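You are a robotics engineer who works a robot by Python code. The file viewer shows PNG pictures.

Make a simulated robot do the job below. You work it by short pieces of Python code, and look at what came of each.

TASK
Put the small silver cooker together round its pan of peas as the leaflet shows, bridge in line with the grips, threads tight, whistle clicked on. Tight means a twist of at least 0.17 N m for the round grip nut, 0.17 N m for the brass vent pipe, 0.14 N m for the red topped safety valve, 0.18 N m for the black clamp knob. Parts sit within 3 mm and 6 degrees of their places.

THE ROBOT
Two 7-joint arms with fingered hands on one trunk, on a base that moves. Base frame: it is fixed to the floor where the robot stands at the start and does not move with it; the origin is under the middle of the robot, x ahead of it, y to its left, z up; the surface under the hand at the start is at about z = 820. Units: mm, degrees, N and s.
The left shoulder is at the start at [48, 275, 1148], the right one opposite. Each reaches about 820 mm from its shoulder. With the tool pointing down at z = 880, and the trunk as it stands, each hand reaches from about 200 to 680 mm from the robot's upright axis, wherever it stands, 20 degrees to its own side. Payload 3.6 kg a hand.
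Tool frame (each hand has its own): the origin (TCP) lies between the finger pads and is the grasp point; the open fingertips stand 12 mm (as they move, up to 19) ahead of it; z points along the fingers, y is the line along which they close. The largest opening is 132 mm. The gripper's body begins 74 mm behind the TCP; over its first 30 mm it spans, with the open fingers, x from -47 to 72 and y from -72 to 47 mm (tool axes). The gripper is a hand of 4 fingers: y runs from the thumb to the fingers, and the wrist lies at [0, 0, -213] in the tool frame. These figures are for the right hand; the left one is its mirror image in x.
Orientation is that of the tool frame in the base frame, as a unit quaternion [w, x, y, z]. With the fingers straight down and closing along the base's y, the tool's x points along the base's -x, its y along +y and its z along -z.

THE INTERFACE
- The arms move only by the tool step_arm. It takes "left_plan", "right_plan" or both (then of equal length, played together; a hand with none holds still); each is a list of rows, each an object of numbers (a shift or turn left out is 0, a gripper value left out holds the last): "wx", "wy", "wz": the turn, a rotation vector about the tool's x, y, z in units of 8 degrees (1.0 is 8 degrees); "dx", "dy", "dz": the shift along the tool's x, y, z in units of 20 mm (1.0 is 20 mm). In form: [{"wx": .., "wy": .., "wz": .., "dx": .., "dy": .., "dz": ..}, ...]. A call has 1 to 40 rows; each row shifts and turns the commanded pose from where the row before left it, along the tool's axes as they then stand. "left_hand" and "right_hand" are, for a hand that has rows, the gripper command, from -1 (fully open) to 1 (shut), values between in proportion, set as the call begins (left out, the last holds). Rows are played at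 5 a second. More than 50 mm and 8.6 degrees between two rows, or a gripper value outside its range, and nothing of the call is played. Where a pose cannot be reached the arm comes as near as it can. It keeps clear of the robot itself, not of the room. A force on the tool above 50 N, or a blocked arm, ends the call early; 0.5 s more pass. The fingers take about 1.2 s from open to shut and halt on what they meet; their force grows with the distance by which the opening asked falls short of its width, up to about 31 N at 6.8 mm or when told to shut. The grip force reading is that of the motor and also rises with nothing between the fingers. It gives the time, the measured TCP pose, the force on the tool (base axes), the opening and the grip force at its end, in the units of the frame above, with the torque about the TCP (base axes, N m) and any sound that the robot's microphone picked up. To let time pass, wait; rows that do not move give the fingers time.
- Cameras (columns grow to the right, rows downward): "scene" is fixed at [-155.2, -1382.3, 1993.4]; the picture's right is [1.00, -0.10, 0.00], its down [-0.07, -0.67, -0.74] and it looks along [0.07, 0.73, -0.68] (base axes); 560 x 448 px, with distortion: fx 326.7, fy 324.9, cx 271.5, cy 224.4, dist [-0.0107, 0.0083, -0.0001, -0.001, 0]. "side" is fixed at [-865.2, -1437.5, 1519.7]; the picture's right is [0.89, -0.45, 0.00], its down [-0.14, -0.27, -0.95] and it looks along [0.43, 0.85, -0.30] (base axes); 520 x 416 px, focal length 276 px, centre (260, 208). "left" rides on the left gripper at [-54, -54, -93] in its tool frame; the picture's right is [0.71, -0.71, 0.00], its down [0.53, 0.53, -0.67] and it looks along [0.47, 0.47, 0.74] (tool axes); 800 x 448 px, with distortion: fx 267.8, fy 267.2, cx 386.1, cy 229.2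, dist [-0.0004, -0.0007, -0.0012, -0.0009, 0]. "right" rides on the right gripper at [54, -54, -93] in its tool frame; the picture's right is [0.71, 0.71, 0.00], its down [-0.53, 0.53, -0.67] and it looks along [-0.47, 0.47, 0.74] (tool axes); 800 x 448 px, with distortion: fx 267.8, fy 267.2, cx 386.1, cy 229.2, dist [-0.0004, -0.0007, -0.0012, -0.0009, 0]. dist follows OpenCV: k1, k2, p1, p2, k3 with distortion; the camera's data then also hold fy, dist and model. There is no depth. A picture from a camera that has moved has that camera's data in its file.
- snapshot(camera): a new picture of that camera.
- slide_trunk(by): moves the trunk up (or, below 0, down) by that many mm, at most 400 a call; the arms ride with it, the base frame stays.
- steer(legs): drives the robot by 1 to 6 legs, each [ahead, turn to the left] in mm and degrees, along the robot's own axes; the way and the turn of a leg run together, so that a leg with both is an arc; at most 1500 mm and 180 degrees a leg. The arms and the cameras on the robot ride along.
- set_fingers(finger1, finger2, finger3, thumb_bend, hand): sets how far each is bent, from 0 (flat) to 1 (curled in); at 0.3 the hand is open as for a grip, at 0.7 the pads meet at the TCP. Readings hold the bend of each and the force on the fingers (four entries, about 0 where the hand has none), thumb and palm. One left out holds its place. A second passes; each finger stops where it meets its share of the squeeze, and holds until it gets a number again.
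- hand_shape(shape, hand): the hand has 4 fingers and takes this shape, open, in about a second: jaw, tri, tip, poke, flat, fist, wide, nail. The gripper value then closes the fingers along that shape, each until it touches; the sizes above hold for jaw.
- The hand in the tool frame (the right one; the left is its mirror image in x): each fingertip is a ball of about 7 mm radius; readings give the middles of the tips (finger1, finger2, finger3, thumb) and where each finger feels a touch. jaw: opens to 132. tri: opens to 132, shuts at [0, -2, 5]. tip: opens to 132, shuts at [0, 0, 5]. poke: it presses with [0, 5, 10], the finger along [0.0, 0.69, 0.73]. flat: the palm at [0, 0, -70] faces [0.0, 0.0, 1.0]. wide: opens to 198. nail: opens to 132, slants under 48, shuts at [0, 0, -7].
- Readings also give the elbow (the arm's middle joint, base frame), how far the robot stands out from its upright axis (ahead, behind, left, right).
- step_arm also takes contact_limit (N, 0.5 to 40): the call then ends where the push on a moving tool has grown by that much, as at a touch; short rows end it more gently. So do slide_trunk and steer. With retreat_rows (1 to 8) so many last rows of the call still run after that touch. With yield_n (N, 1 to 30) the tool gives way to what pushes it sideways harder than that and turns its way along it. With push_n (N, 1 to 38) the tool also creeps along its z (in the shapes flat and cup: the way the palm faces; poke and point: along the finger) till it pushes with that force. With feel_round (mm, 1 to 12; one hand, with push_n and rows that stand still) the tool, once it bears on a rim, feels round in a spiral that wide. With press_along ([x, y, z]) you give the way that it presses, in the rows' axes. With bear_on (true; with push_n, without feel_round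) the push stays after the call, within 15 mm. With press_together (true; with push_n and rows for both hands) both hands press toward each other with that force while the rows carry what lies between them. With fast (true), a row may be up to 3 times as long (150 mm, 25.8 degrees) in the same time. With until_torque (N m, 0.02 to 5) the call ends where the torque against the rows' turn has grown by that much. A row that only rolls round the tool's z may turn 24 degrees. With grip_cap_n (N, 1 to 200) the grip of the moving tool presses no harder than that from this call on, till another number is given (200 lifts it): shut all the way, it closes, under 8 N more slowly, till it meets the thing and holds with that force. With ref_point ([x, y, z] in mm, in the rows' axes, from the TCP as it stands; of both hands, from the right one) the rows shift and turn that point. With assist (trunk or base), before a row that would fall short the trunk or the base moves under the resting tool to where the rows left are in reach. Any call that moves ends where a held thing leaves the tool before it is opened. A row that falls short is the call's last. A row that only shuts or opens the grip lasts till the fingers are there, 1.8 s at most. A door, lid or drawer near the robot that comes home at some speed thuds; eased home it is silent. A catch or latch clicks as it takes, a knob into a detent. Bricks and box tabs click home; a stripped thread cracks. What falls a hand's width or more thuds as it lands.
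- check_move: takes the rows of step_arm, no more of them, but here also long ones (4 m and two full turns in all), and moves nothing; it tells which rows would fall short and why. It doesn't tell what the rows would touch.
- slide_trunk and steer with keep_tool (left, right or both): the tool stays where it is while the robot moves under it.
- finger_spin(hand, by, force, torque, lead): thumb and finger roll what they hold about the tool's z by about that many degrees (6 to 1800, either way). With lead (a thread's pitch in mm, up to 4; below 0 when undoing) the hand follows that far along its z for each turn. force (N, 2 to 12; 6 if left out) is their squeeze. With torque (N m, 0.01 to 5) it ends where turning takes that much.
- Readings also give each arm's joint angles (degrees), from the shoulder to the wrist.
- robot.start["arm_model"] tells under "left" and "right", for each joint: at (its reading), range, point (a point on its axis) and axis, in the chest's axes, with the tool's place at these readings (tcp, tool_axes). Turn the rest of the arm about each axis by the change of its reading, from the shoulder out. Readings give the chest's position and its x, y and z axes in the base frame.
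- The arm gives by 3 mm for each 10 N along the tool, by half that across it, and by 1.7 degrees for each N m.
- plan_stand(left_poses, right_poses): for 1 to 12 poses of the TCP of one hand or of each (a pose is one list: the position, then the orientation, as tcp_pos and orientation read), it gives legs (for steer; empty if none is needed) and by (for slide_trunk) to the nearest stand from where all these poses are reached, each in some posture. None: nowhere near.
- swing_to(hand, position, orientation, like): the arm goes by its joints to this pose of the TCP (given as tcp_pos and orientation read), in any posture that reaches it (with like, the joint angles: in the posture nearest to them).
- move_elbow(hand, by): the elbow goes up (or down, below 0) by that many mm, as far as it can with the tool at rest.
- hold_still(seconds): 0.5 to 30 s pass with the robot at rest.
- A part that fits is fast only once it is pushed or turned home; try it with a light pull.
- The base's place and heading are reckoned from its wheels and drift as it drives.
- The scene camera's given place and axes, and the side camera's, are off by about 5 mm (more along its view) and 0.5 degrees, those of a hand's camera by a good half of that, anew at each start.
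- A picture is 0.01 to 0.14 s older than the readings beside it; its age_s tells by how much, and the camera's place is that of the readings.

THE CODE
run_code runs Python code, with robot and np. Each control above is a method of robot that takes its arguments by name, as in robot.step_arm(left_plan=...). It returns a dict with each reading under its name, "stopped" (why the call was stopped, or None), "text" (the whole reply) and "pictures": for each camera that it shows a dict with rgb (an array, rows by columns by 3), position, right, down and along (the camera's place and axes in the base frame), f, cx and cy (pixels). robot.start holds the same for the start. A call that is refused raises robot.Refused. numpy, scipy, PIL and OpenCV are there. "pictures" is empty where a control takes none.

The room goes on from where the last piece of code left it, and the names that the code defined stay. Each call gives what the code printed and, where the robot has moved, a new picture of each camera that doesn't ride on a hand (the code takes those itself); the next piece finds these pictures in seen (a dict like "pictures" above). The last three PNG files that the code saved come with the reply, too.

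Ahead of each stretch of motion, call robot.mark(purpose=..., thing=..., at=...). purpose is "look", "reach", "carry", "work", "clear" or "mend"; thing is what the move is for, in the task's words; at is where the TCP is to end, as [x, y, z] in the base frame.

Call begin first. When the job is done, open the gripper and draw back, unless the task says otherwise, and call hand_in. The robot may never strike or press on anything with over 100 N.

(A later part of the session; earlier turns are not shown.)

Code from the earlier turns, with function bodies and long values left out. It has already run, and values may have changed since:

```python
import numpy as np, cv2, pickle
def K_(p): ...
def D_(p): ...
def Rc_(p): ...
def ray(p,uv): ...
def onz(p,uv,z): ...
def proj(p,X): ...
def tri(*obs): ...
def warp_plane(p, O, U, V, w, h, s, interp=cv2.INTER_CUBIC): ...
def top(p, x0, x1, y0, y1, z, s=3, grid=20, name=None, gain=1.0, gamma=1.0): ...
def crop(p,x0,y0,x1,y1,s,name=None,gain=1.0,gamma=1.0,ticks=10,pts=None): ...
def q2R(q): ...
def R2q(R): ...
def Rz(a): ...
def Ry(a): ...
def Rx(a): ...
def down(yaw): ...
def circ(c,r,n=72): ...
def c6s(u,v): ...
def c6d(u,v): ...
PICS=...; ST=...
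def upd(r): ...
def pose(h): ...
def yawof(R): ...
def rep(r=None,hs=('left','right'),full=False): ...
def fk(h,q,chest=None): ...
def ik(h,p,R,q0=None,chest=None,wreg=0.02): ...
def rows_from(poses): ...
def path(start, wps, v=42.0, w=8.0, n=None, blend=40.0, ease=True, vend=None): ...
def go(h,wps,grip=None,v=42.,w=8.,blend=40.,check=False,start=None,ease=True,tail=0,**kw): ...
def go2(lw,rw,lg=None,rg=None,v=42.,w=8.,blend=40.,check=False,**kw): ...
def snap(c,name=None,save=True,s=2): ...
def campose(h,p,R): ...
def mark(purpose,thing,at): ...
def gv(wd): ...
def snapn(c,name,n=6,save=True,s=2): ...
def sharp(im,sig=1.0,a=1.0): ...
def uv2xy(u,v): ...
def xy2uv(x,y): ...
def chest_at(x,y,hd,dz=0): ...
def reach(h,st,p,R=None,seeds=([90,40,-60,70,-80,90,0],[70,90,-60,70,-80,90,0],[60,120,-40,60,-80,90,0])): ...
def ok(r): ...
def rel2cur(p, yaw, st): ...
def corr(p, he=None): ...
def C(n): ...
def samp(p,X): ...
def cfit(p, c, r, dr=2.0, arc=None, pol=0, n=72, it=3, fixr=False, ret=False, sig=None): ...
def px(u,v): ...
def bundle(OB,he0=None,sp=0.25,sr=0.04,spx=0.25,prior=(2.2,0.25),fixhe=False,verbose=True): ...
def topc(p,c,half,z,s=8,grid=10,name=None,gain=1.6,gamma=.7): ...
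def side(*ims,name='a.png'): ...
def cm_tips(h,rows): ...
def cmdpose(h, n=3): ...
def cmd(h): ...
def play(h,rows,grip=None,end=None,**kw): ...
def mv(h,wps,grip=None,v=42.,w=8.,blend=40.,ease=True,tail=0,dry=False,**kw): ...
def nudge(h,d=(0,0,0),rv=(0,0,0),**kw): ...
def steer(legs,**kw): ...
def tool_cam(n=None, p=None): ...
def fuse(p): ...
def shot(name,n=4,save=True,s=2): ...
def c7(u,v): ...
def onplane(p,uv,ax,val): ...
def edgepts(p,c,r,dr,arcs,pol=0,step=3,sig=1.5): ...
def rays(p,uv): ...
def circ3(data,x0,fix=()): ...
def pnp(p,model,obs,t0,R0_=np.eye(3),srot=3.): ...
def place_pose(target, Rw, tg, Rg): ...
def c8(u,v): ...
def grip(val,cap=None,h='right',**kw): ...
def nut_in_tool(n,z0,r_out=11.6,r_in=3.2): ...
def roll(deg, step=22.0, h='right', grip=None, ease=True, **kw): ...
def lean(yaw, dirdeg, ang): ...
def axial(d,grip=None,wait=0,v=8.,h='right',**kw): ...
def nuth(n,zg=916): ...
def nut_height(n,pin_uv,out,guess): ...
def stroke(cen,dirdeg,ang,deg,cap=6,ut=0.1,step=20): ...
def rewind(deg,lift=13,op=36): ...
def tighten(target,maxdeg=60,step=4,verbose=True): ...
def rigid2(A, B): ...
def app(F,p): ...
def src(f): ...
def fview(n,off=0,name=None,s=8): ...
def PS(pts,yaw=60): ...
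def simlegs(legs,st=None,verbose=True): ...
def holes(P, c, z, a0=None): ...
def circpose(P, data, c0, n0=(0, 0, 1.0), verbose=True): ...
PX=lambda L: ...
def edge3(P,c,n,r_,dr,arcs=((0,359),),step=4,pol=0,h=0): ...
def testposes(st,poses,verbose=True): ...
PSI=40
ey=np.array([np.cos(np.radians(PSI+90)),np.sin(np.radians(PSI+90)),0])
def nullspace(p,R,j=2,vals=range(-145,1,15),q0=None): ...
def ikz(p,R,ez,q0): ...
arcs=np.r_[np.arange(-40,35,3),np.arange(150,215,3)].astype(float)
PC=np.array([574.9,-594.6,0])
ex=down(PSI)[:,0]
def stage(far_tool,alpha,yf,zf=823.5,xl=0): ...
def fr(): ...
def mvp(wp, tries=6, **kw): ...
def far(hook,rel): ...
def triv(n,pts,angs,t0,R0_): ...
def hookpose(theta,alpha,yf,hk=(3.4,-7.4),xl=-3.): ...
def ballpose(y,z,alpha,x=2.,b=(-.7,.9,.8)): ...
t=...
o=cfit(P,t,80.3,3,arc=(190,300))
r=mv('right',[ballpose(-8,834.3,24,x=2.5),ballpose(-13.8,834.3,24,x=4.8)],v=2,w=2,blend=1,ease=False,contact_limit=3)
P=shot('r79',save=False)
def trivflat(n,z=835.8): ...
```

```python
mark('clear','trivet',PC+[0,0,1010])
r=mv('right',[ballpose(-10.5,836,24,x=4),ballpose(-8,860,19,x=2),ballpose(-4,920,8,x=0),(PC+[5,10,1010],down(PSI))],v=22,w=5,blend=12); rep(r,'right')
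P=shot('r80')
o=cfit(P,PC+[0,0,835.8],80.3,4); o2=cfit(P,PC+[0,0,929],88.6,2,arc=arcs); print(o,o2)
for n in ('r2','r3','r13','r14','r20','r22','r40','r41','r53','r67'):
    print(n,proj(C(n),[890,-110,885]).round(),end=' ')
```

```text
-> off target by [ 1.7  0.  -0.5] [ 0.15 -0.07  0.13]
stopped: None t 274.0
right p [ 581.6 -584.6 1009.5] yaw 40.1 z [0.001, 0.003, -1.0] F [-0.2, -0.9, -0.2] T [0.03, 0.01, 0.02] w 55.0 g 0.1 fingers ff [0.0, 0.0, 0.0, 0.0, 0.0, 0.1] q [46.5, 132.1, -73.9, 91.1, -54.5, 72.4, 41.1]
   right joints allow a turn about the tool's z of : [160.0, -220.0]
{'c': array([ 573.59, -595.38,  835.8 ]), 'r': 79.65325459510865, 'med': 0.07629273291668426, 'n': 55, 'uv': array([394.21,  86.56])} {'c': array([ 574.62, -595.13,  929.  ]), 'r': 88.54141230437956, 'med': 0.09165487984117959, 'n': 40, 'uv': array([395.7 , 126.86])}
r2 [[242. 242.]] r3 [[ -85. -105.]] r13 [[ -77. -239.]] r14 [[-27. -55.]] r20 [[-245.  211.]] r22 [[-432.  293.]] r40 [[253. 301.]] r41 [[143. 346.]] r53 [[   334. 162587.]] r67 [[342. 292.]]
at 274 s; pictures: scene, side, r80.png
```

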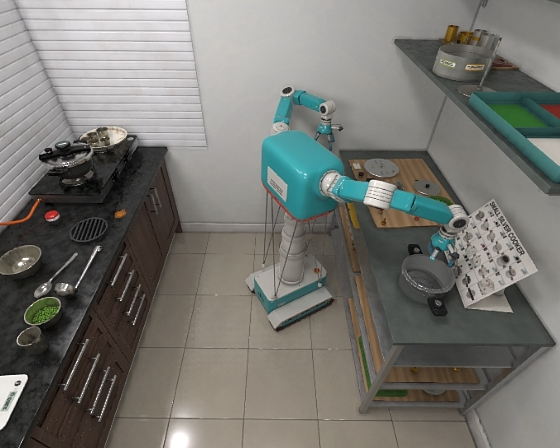

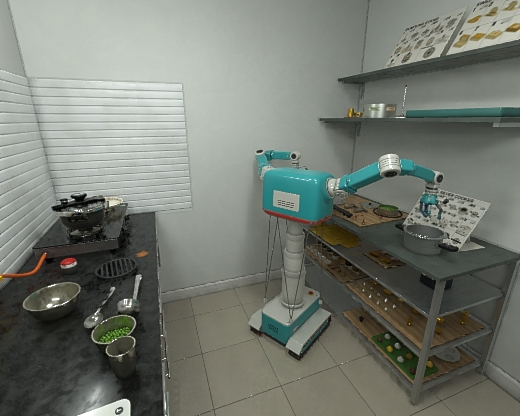

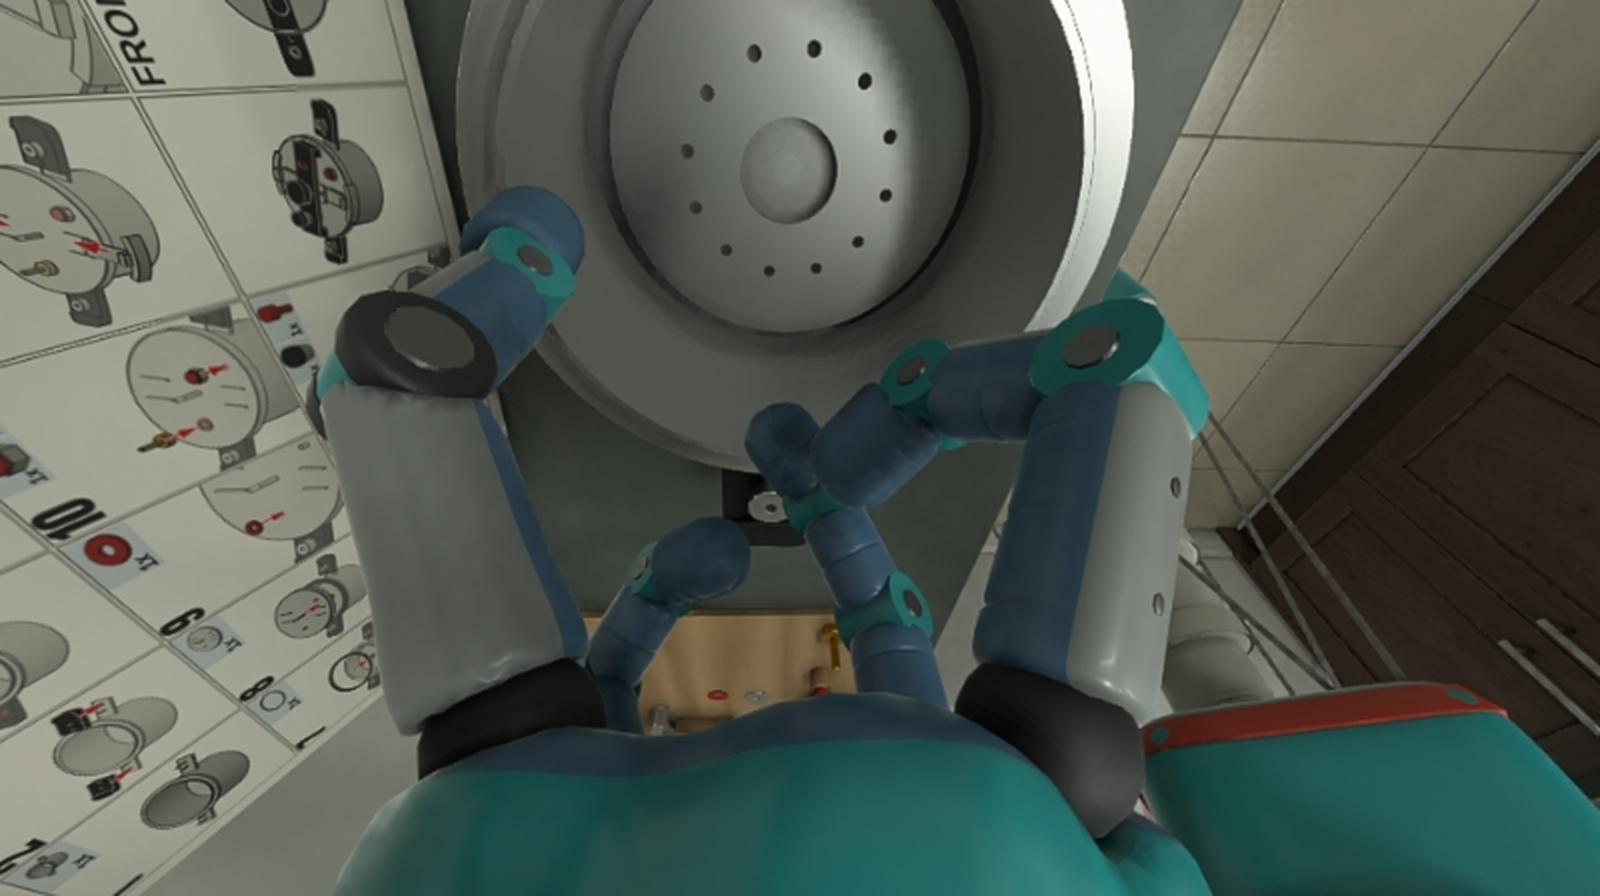

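```python
mark('reach','pan of peas',[890,-115,885])
r=upd(robot.hand_shape(shape='wide',hand='right'))
r=mv('right',[(np.array([715,-305,1015.]),down(-5))],v=40,w=8); rep(r,'right')
simlegs([[-8,15]]); r=steer([[-8,15]]); rep(r,'right'); print(ST['right_fingertips'])
P=shot('r81')
```

```text
-> off target by [1.5 0.4 0.6] [ 0.12  0.22 -0.16]
stopped: None t 277.3
right p [ 716.5 -304.6 1015.6] yaw -5.2 z [-0.004, 0.002, -1.0] F [0.0, 0.4, -0.4] T [0.0, -0.04, 0.02] w 196.8 g 0.1 wide ff [0.0, 0.0, 0.0, 0.0, 0.0, 0.0] q [59.6, 88.2, -43.2, 92.6, -82.7, 100.5, 137.8]
   right joints allow a turn about the tool's z of : [30.0, -310.0]
ends [129.2 -22.8  37. ] uv [131. -10.] max u 447 shoulder [ 333. -213.]
base [125.1, -19.4, 36.7] None
stopped: None t 279.1
right p [ 772.5 -158.  1015.2] yaw 9.9 z [0.002, -0.002, -1.0] F [0.4, -0.2, -0.1] T [0.01, 0.02, -0.01] w 196.6 g 0.0 wide ff [0.0, 0.0, 0.0, 0.0, 0.0, 0.1] q [59.5, 88.3, -43.2, 93.1, -83.0, 100.3, 137.9]
[[104.1, 0.0, -18.3], [0.3, 102.7, -15.8], [-103.9, 0.0, -16.6], [-0.1, -103.9, -16.9]]
at 279 s; pictures: scene, side, r81.png
```

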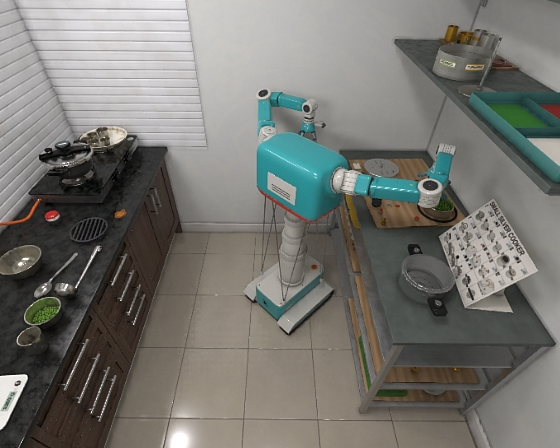

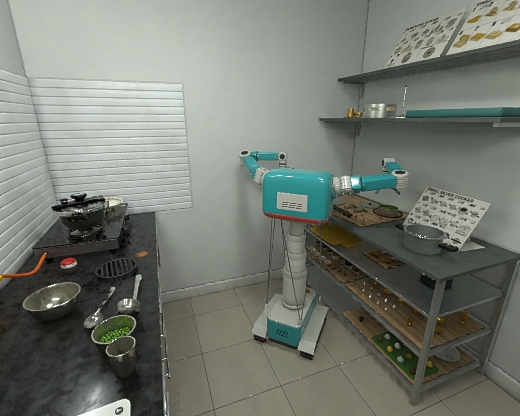

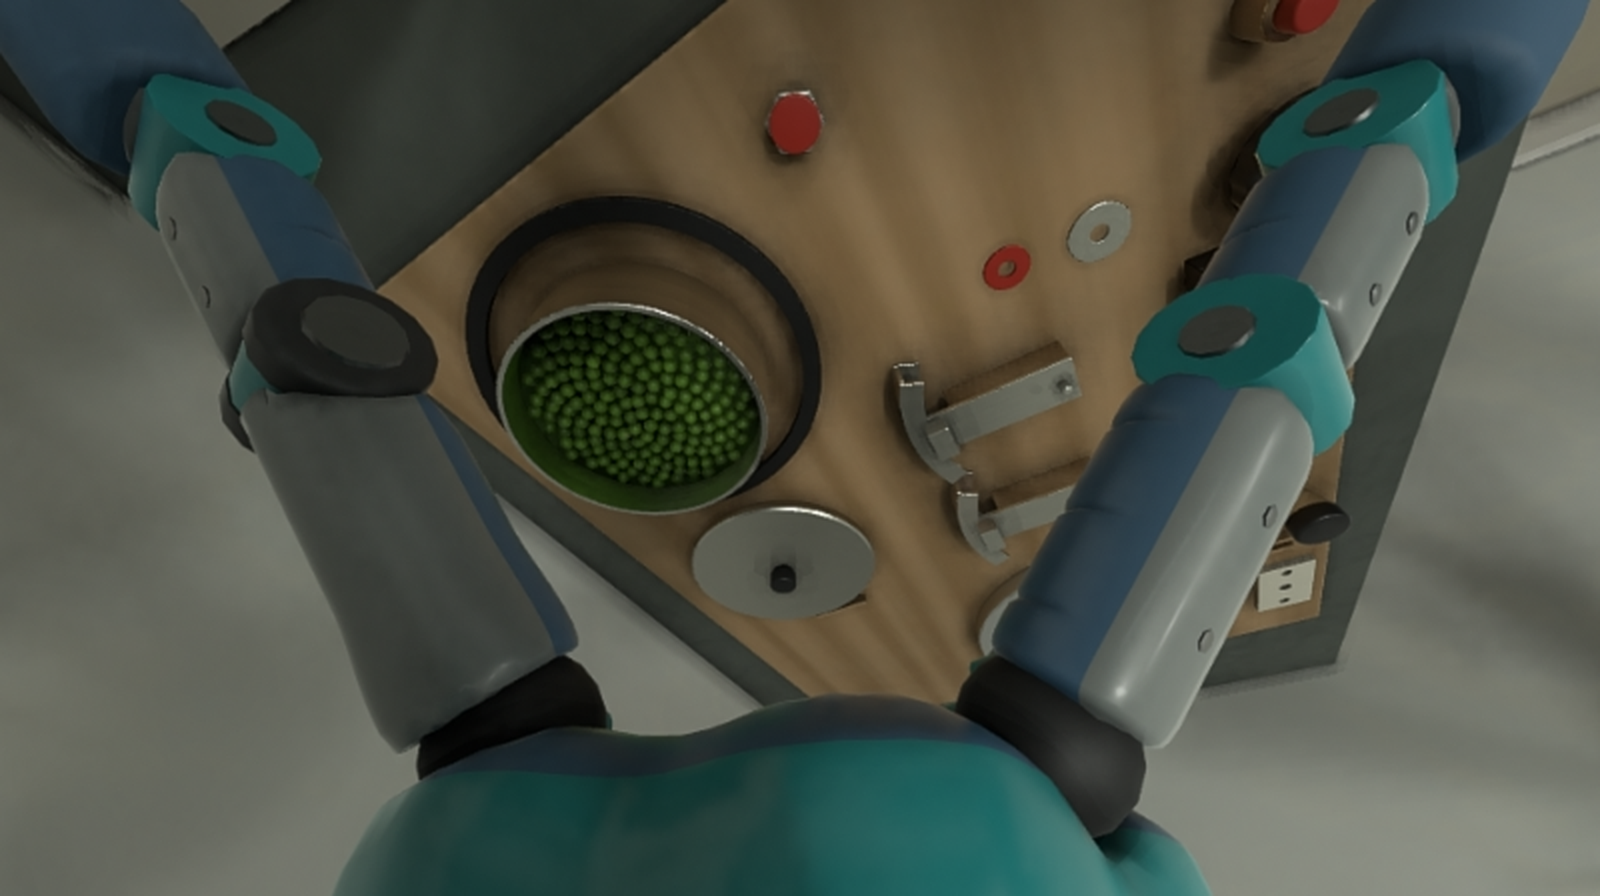

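```python
P=C('r81')
pts=PX([(610,303),(700,328),(767,415),(740,484),(650,515),(560,490),(497,400),(520,336)])
for z in (880,890,900): print(z,circ3([(P,np.array(pts))],[890,-115,z,70],fix=(2,)))
x,_=circ3([(P,np.array(pts))],[890,-115,888,70],fix=(2,))
r=mv('right',[(np.array([x[0],x[1],950]),down(10))],v=30); rep(r,'right')
P=shot('r82')
```

```text
880 (array([ 894.29, -116.96,  880.  ,   71.99]), 0.07001301774163693)
890 (array([ 886.97, -121.55,  890.  ,   68.84]), 0.0694434297896791)
900 (array([ 879.65, -126.15,  900.  ,   65.7 ]), 0.06910038241636585)
   -> off target by [ 0.87 -0.07  0.8 ] [ 0.   -0.   -0.13]
stopped: None t 280.8
right p [ 889.3 -120.7  950.8] yaw 9.9 z [0.0, 0.0, -1.0] F [-0.6, 0.3, 0.1] T [-0.02, 0.01, -0.02] w 196.6 g 0.1 wide ff [0.1, 0.0, 0.0, 0.0, 0.0, 0.1] q [69.8, 64.8, -51.4, 50.4, -98.1, 97.1, 116.0]
   right joints allow a turn about the tool's z of : [50.0, -280.0]
at 281 s; pictures: scene, side, r82.png
```

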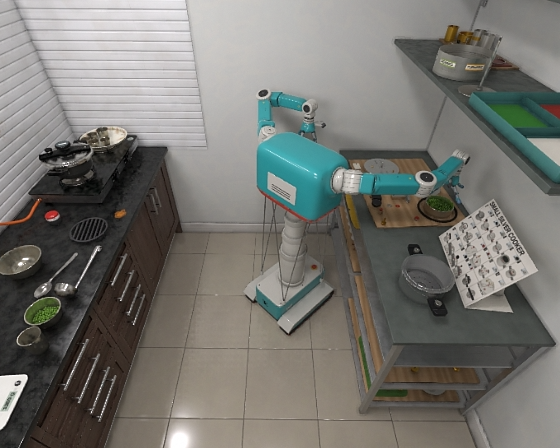

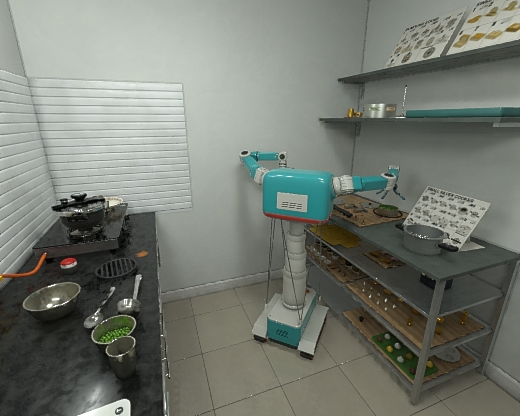

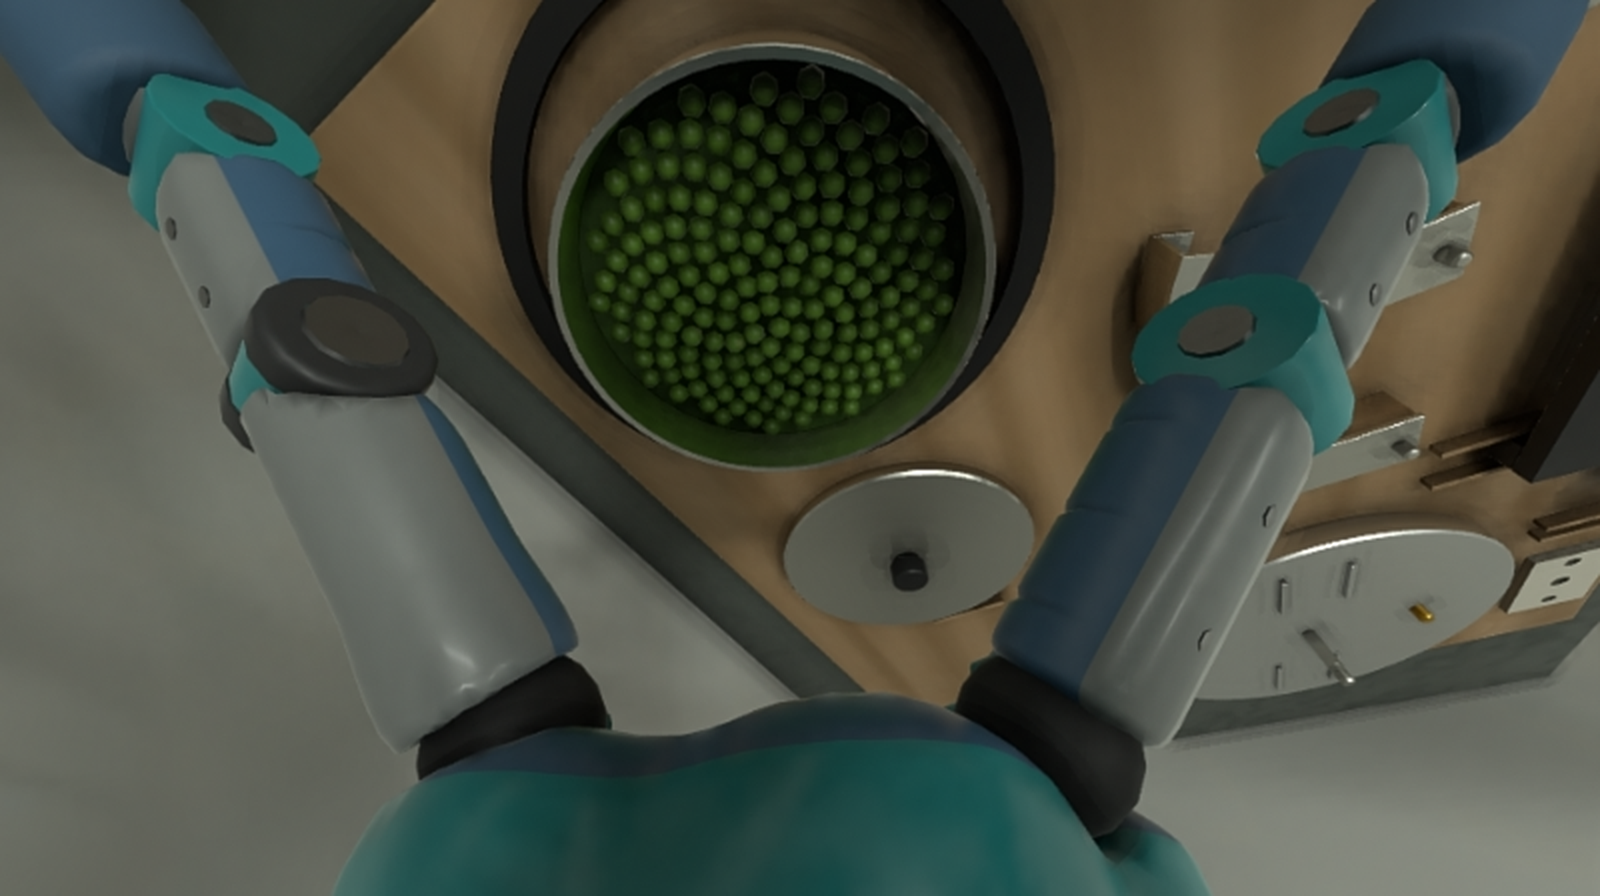

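```python
P1,P2=C('r81'),C('r82')
pts2=PX([(770,44),(880,75),(990,230),(960,380),(790,470),(620,420),(549,260),(600,120)])
x,e_=circ3([(P1,np.array(pts)),(P2,np.array(pts2))],[890,-118,888,70]); print(x,e_)
for k in range(2):
    d=[(P,edgepts(P,x[:3],x[3]-2.3,1.6,[(0,359)],pol=1)) for P in (P1,P2)]; xi,e_=circ3(d,x-[0,0,0,2.3]); print('inner',xi,e_)
    d=[(P,edgepts(P,x[:3],x[3],1.4,[(0,359)],pol=-1)) for P in (P1,P2)]; x,e_=circ3(d,x); print('outer',x,e_)
PAN=x.copy()
for r_,pol in ((101,1),(90,-1)):
    d=[(P,edgepts(P,np.r_[x[:2],835],r_,5,[(110,330)],pol=pol)) for P in (P1,P2)]; print('gasket',circ3(d,np.r_[x[:2],835,r_]))
side(topc(P2,x,110,x[2],s=3.5,grid=20),topc(P1,x,110,835,s=3.5,grid=20),name='a.png')
side(crop(P1,220,80,430,320,3.5,gain=1.8,gamma=.7),crop(PICS['r2'],150,170,330,320,4,gain=1.5,gamma=.7),name='b.png') if False else crop(P1,220,80,450,320,4.5,'b.png',gain=1.8,gamma=.7)
```

```text
[ 895.51 -116.22  878.37   72.52] 0.297275983443285
inner [ 894.29 -117.3   880.23   68.78] 0.1378574009349265
outer [ 894.09 -117.4   879.99   71.76] 0.20734860734016536
inner [ 893.88 -117.64  880.69   68.45] 0.19156257514818975
outer [ 893.91 -117.45  879.91   71.64] 0.21196531073540115
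gasket (array([ 894.3 , -117.02,  836.15,  104.56]), 0.3835664849555229)
gasket (array([ 899.48, -113.8 ,  827.14,   95.29]), 0.5557040082606335)
at 281 s; pictures: a.png, b.png
```

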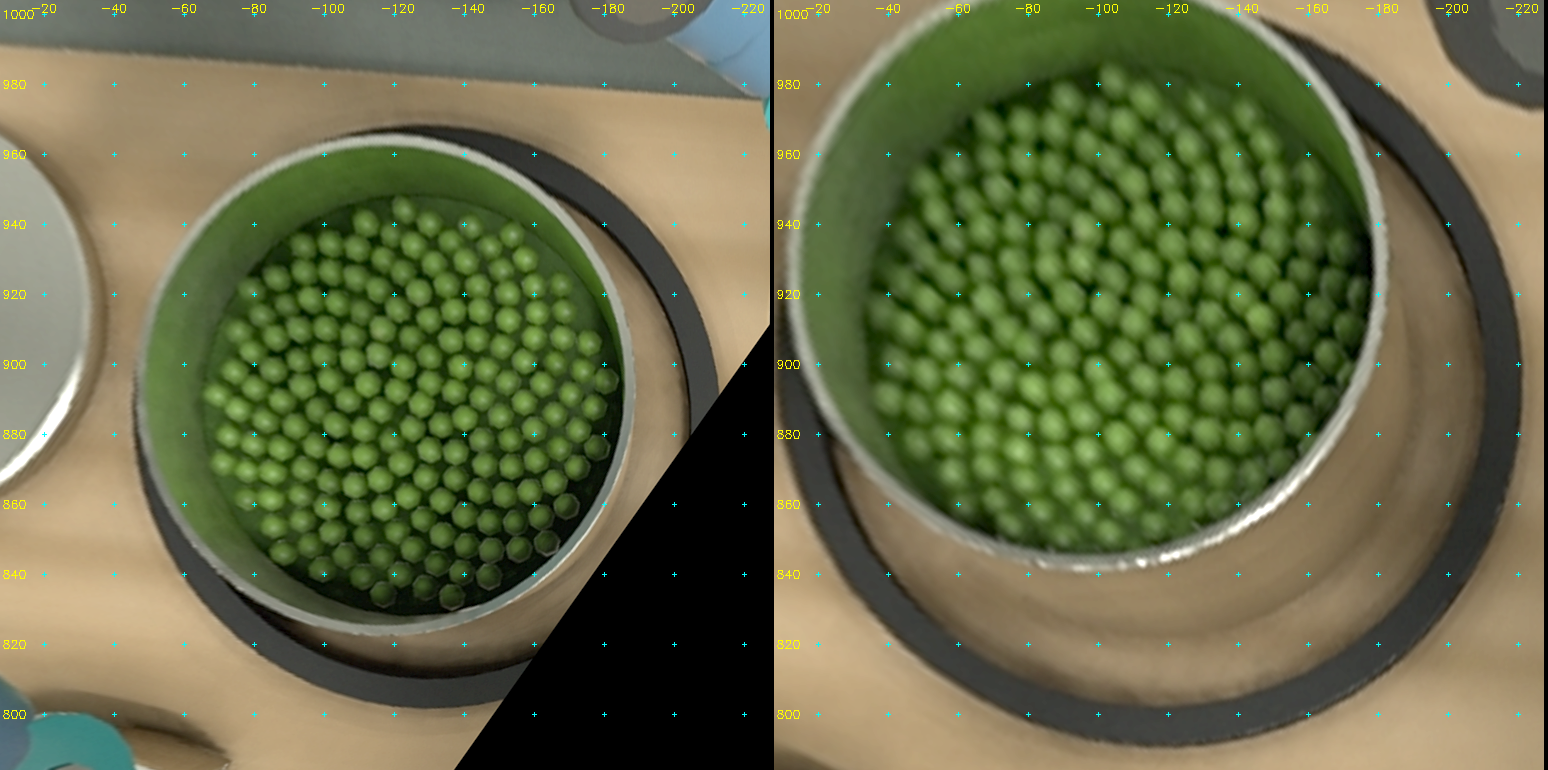

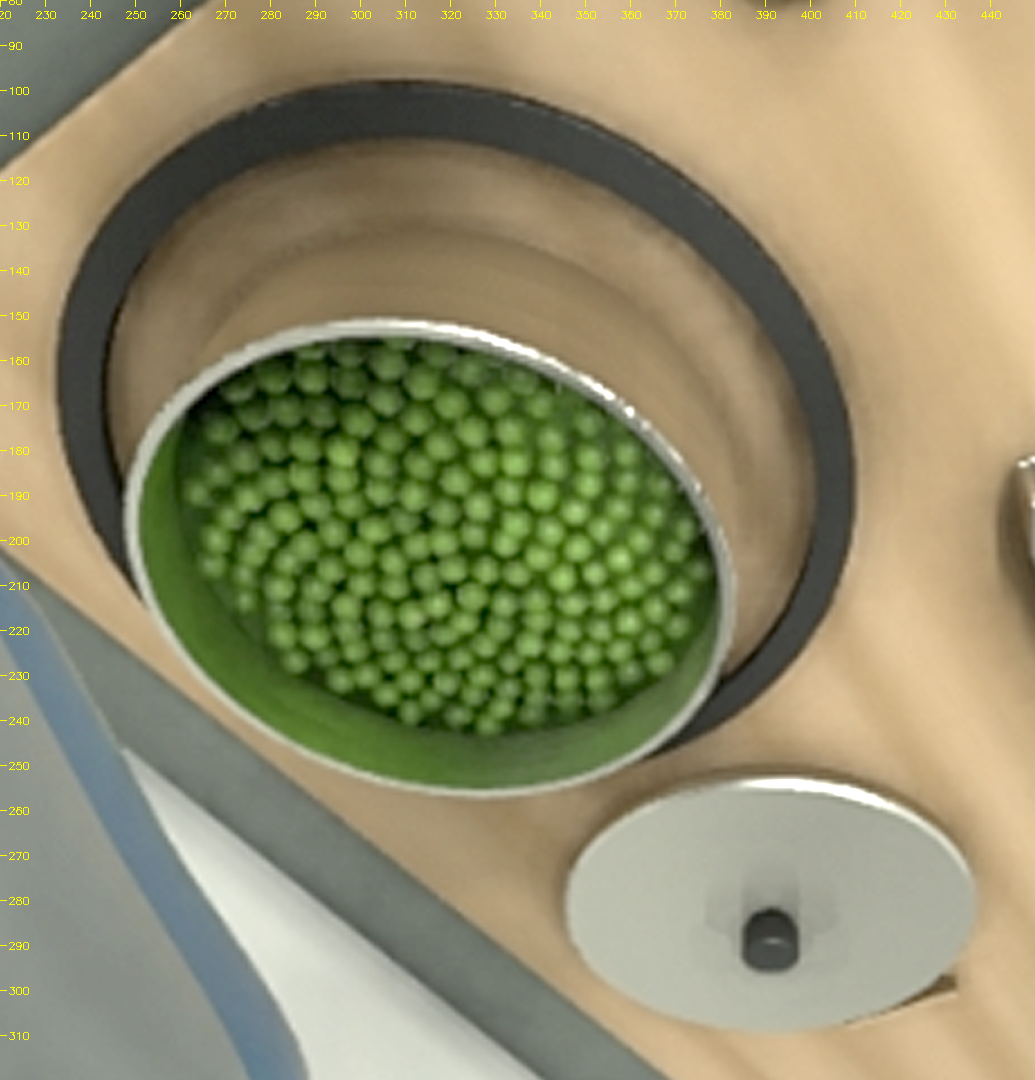

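```python
gw=lambda wd: float(np.clip(1-2*wd/198.,-1,1))
PANC=np.array([893.9,-117.5,880.])
mark('reach','pan of peas',PANC)
r=mv('right',[(PANC+[-.5,0,25],down(10)),(PANC+[-.5,0,0],down(10))],grip=gw(162),v=11,blend=5); rep(r,'right'); print(ST['right_fingertips'])
P=shot('r83'); fview('r83',8,'a.png')
o=cfit(P,PANC,68.5,2,pol=1); print(o, 'in tool',PICS['r83']['tp'][1].T@(o['c']-PICS['r83']['tp'][0]))
```

```text
-> off target by [-0.4 -0.3 -0.5] [-0.1  -0.12 -0.13]
stopped: None t 282.9
right p [ 893.  -117.8  879.5] yaw 9.9 z [0.002, -0.002, -1.0] F [-0.6, -0.4, 0.6] T [-0.04, 0.01, 0.0] w 161.6 g 0.0 wide ff [0.1, 0.1, 0.0, 0.0, 0.1, 0.0] q [64.3, 61.2, -52.5, 47.9, -98.9, 89.6, 115.1]
   right joints allow a turn about the tool's z of : [60.0, -280.0]
[[87.4, 0.0, -3.5], [0.3, 87.1, -4.1], [-87.8, -0.4, -4.1], [0.2, -86.3, -3.1]]
{'c': array([ 893.77, -116.97,  880.  ]), 'r': 68.69048616439477, 'med': 0.05579405026883677, 'n': 64, 'uv': array([386.63, 221.27])} in tool [-1.3   0.29 -0.44]
at 283 s; pictures: scene, side, r83.png, a.png
```

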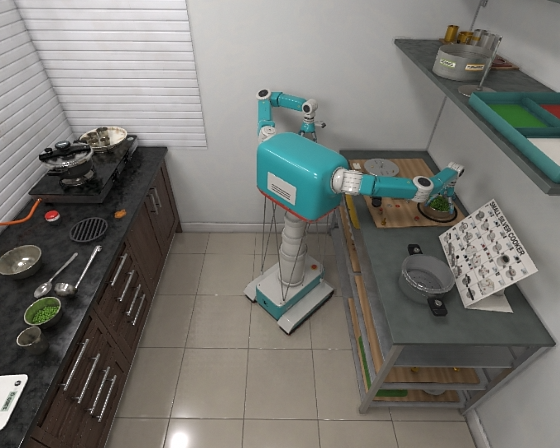

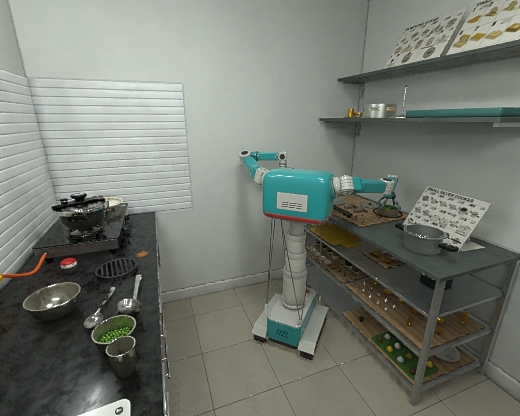

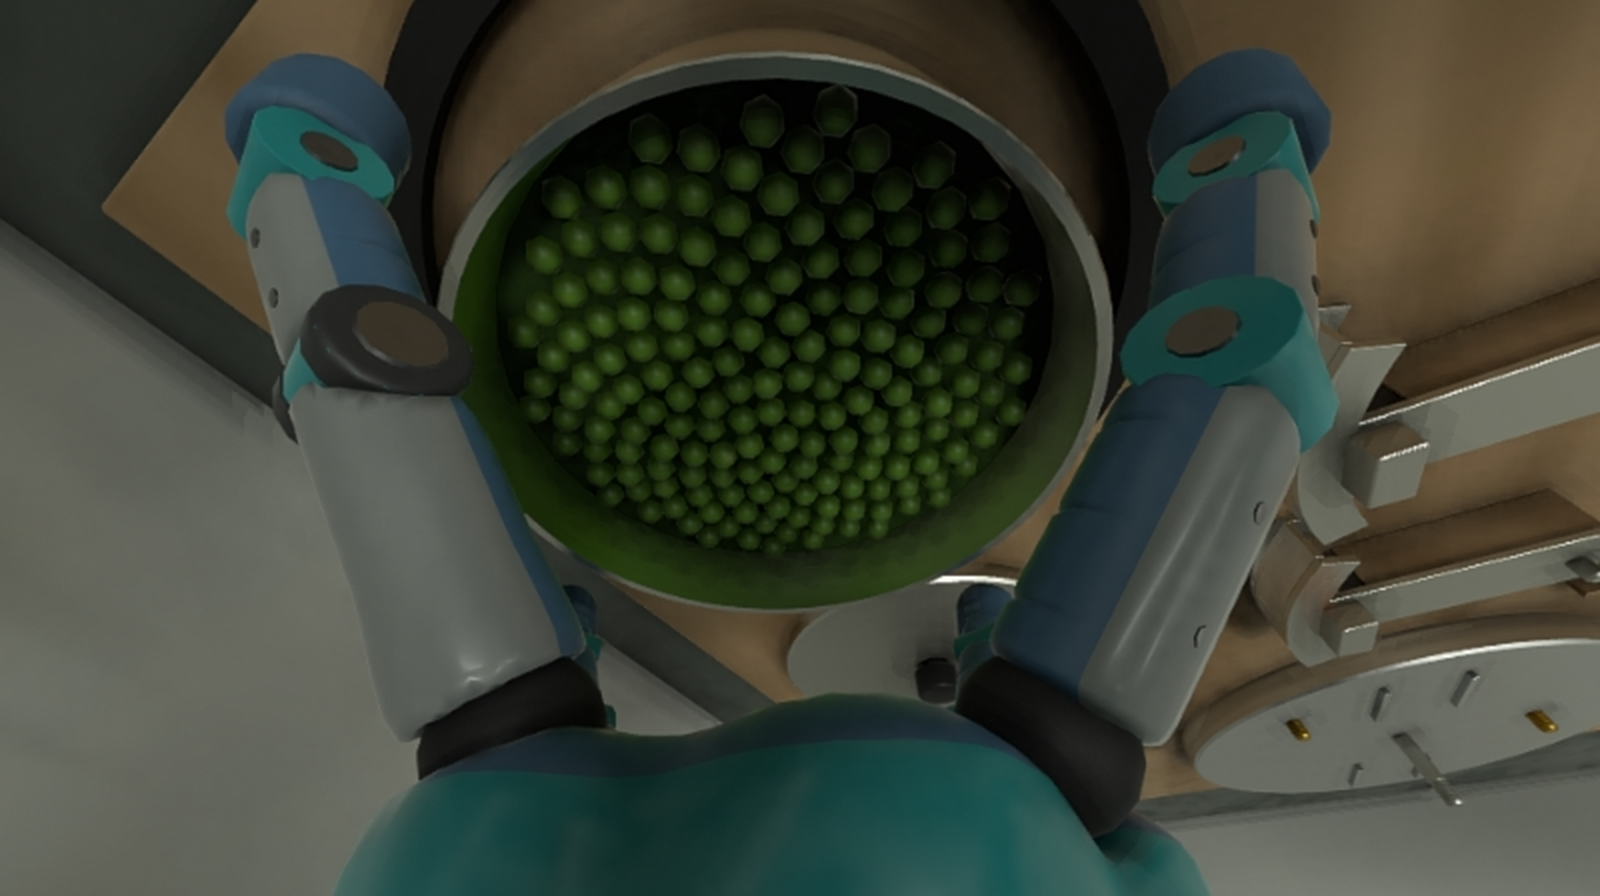

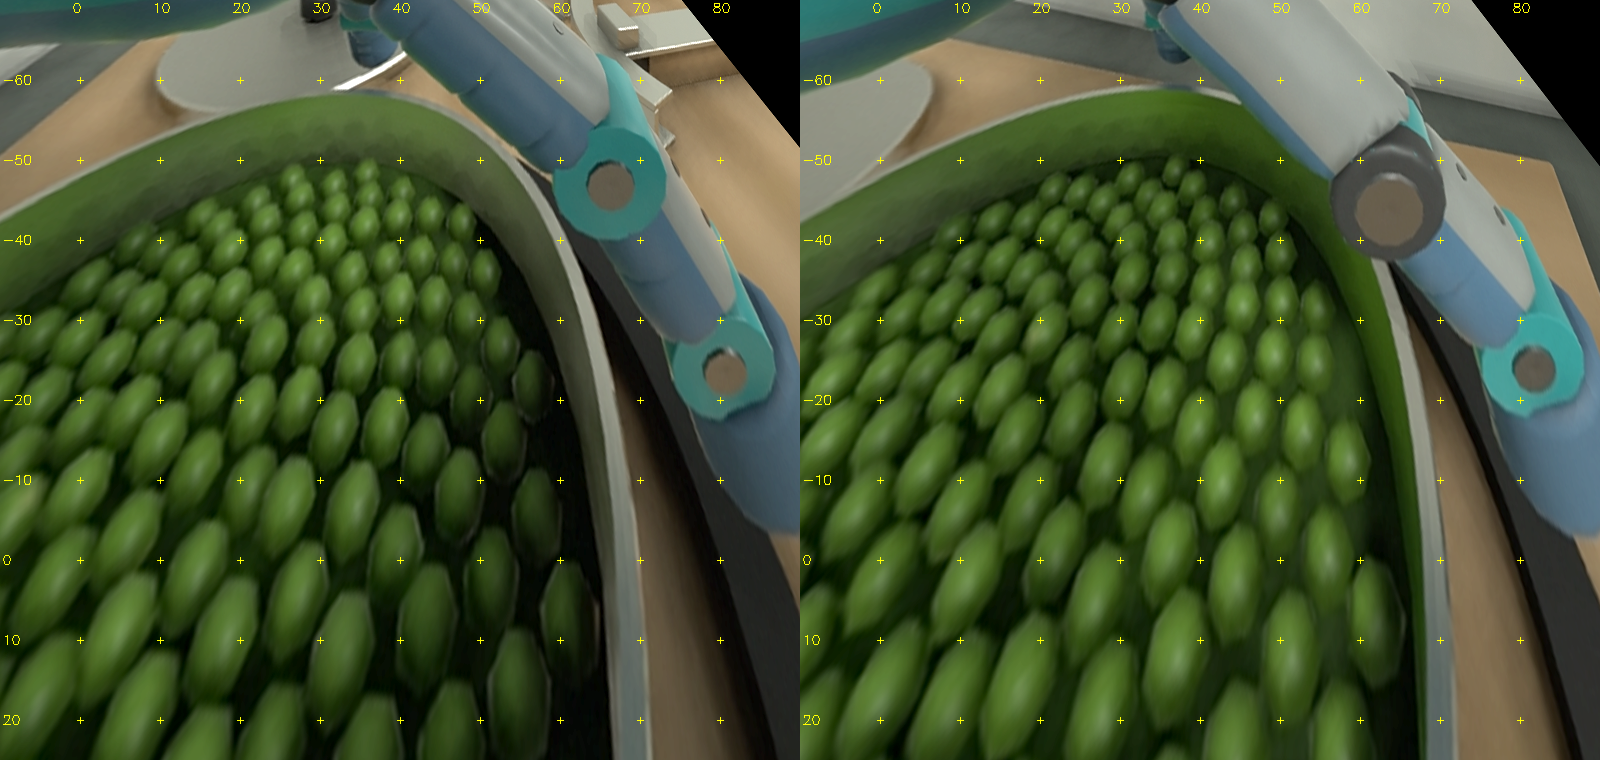

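```python
r=nudge('right',(1.0,0.5,-6.5),v=3.5,ease=False)
mark('work','pan of peas',cmd('right')[0])
r=grip(gw(120),15)
r=play('right',[dict(dx=0.)]*2,None,cmd('right')); rep(r,'right'); fr()
P=shot('r84',save=False); fview('r84',8,'a.png')
```

```text
-> off target by [-1.2 -1.5  0.4] [-0.1  -0.12 -0.13]
stopped: None t 284.8
right p [ 894.2 -116.7  875.4] yaw 9.8 z [0.002, 0.0, -1.0] F [0.0, 0.4, 1.6] T [0.02, 0.01, -0.01] w 140.2 g 15.3 wide ff [15.0, 16.2, 15.2, 0.0, 14.3, 0.1] q [64.0, 60.7, -52.5, 46.9, -99.0, 88.9, 114.5]
   left_mean force : [-0.12, 0.01, 0.06]
   right_mean force : [0.37, 0.13, 0.62]
   right_touch : [[70.7, -0.3, -5.6], [0.1, 71.2, -6.5], [-71.1, -0.5, -4.5], [0.4, -69.8, -5.9]]
   right joints allow a turn about the tool's z of : [60.0, -280.0]
   tips [[75.7, -0.1, 3.3], [-0.2, 75.6, 2.7], [-76.5, 0.6, 2.7], [0.3, -75.5, 3.1]]
stopped: None t 285.3
right p [ 894.2 -116.7  875.5] yaw 9.9 z [0.0, 0.0, -1.0] F [0.5, 0.3, 2.0] T [0.05, -0.02, -0.05] w 140.1 g 14.9 wide ff [15.0, 16.2, 15.2, 0.1, 14.2, 0.0] q [64.1, 60.6, -52.6, 46.9, -99.0, 88.9, 114.6]
   left_mean force : [0.21, 0.52, -0.13]
   right_mean force : [0.13, 0.37, 1.78]
   right_touch : [[71.3, -0.1, -5.5], [0.2, 71.2, -5.4], [-71.2, -0.5, -5.2], [0.3, -70.1, -5.5]]
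   right joints allow a turn about the tool's z of : [60.0, -280.0]
   tips [[75.7, -0.1, 3.3], [-0.2, 75.6, 2.7], [-76.5, 0.6, 2.7], [0.3, -75.5, 3.1]] [0.28, 0.27, 0.27, 0.25] 
   touch [[71.3, -0.1, -5.5], [0.2, 71.2, -5.4], [-71.2, -0.5, -5.2], [0.3, -70.1, -5.5]]
at 285 s; pictures: scene, side, a.png
```

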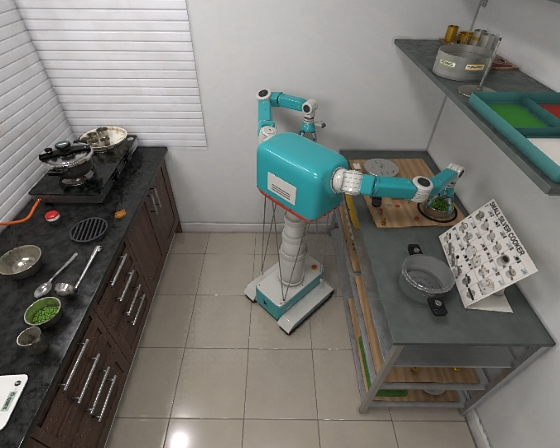

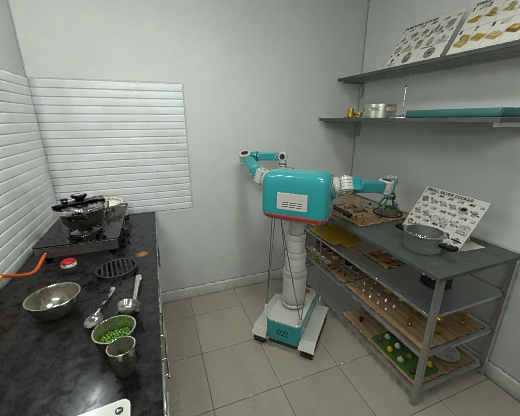

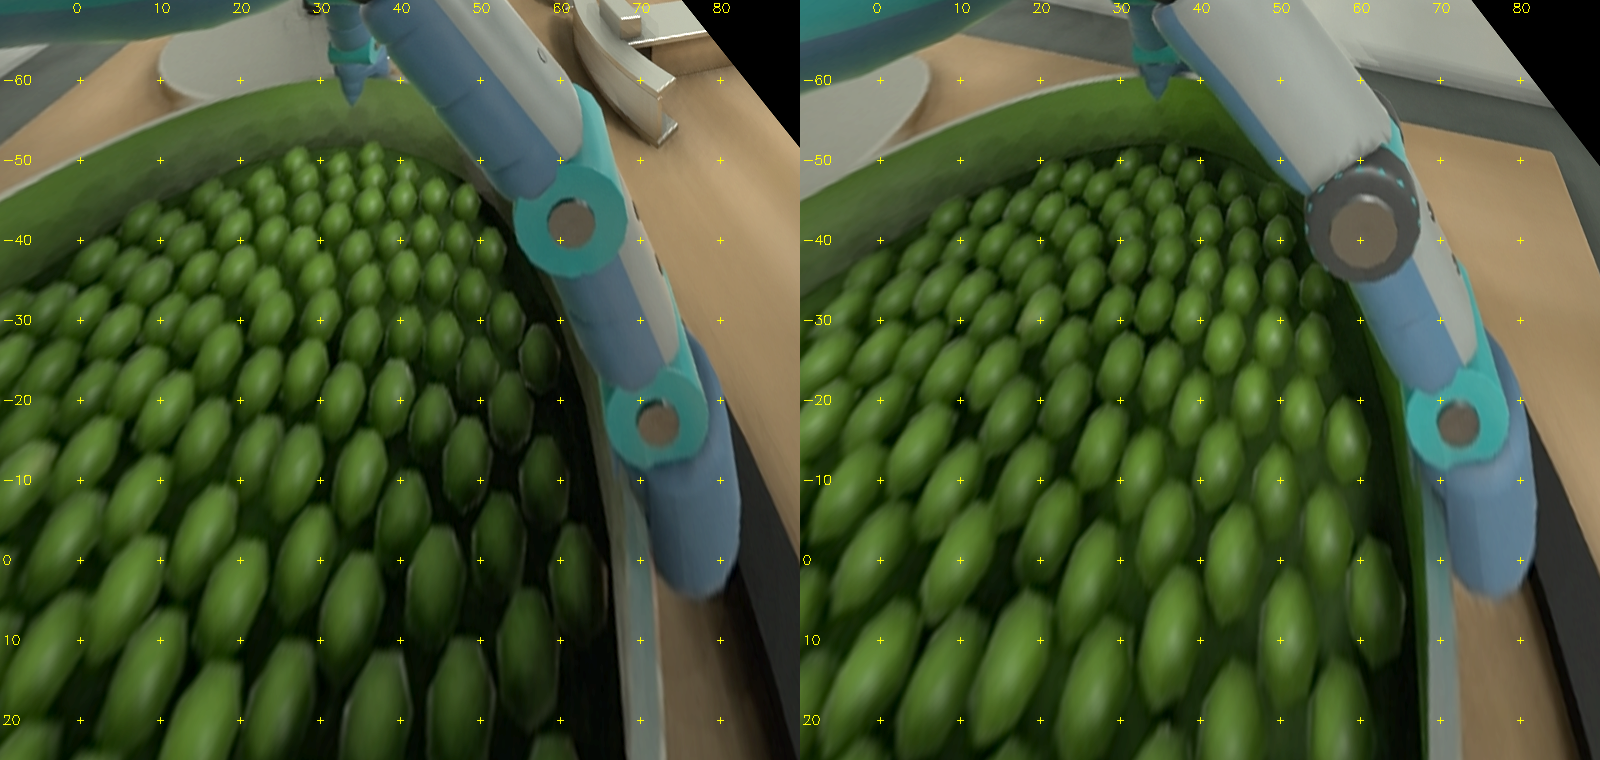

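```python
def rim_in_tool(n,z0=-5.5,r=68.5):
    q=tool_cam(n); best=None
    o=cfit(q,[0,0,z0],r,2.5,pol=1,arc=np.r_[np.arange(-75,-15,3),np.arange(105,170,3)].astype(float)); return o
mark('carry','pan of peas',[575,-595,880])
r=nudge('right',(0,0,22),v=6,tail=3); rep(r,'right'); fr()
P=shot('r85',save=False); print(rim_in_tool('r84'),rim_in_tool('r85'))
```

```text
-> off target by [ 0.1 -0.1  0.4] [ 0.    0.   -0.13]
stopped: None t 287.8
right p [ 894.5 -117.1  895.9] yaw 9.9 z [0.0, 0.0, -1.0] F [0.2, -0.6, -4.2] T [-0.01, -0.01, -0.01] w 139.7 g 14.8 wide ff [15.2, 16.2, 15.5, 0.0, 15.2, 0.1] q [65.9, 61.7, -52.5, 47.6, -98.8, 91.2, 114.9]
   left_mean force : [-0.1, -0.11, 0.0]
   right_mean force : [0.01, 0.28, -4.44]
   right_touch : [[71.3, 0.5, -4.9], [-0.2, 70.4, -5.3], [-70.7, -0.5, -5.3], [0.8, -70.2, -5.4]]
   right joints allow a turn about the tool's z of : [60.0, -280.0]
   tips [[75.7, -0.1, 3.3], [-0.2, 75.6, 2.7], [-76.5, 0.6, 2.7], [0.3, -75.5, 3.1]] [0.28, 0.27, 0.27, 0.25] 
   touch [[71.3, 0.5, -4.9], [-0.2, 70.4, -5.3], [-70.7, -0.5, -5.3], [0.8, -70.2, -5.4]]
{'c': array([-0.18,  0.54, -5.5 ]), 'r': 68.7722801159029, 'med': 0.03963075434979402, 'n': 42, 'uv': array([388.8 , 227.59])} {'c': array([ 0.01,  0.32, -5.5 ]), 'r': 68.54964235590293, 'med': 0.054182883014611605, 'n': 42, 'uv': array([388.76, 227.09])}
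at 288 s; pictures: scene, side
```

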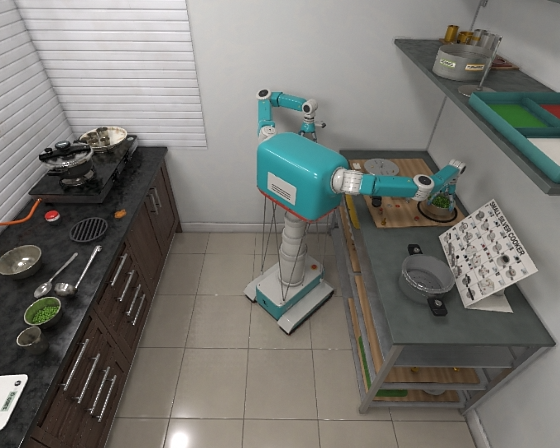

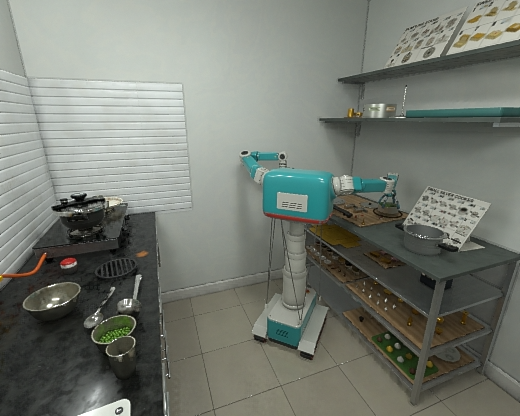

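```python
p,R=cmd('right')
r=mv('right',[(p+[-8,0,60],R),(np.array([740,-175,1000.]),down(30))],v=26,w=5,blend=50); rep(r,'right')
P=shot('r86',save=False); o=rim_in_tool('r86'); print(o); assert o['r']>68.0
simlegs([[0,-14]]); r=steer([[0,-14]])
r=mv('right',[(PC+[0,0,990],down(40))],v=28,w=5); rep(r,'right'); fr()
P=shot('r87'); print(rim_in_tool('r87'))
```

```text
-> off target by [-2.2  0.   1.2] [ 0.14 -0.08 -0.09]
stopped: None t 290.3
right p [ 737.8 -175.  1001.2] yaw 29.9 z [0.001, 0.002, -1.0] F [-0.7, 0.6, -4.6] T [0.03, 0.04, -0.01] w 139.5 g 15.4 wide ff [14.0, 15.9, 14.9, 0.0, 15.9, 0.0] q [53.0, 95.8, -41.6, 103.1, -78.8, 94.4, 120.7]
   right_touch : [[71.5, 0.2, -4.9], [-0.1, 70.9, -4.8], [-71.2, -1.1, -5.0], [-0.2, -69.6, -4.8]]
   right joints allow a turn about the tool's z of : [50.0, -290.0]
{'c': array([ 0.23,  0.15, -5.5 ]), 'r': 68.25497964041195, 'med': 0.04067285267880294, 'n': 42, 'uv': array([388.85, 226.63])}
ends [127.2  -8.9  22.7] uv [127.   4.] max u 443 shoulder [ 278. -244.]
base [124.8, -9.7, 22.8] None
   -> off target by [ 1.1 -0.3  0.1] [-0.22 -0.08 -0.27]
stopped: None t 296.0
right p [ 576.  -594.9  990.1] yaw 39.7 z [0.001, -0.004, -1.0] F [0.6, 0.1, -4.0] T [-0.01, -0.02, 0.0] w 139.2 g 15.1 wide ff [13.7, 15.7, 14.7, 0.1, 16.5, 0.0] q [41.6, 132.8, -76.0, 91.6, -51.6, 66.8, 38.2]
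   right_touch : [[71.3, -0.8, -5.5], [-0.5, 70.2, -5.0], [-70.6, 0.0, -4.1], [-0.2, -70.1, -3.7]]
   right joints allow a turn about the tool's z of : [170.0, -210.0]
   tips [[75.7, -0.1, 3.3], [-0.2, 75.6, 2.7], [-76.5, 0.6, 2.7], [0.4, -74.5, 4.0]] [0.28, 0.27, 0.28, 0.25] 
   touch [[71.3, -0.8, -5.5], [-0.5, 70.2, -5.0], [-70.6, 0.0, -4.1], [-0.2, -70.1, -3.7]]
{'c': array([ 0.31,  0.02, -5.5 ]), 'r': 68.10185849766569, 'med': 0.03674695250582971, 'n': 38, 'uv': array([388.77, 226.37])}
at 296 s; pictures: scene, side, r87.png
```

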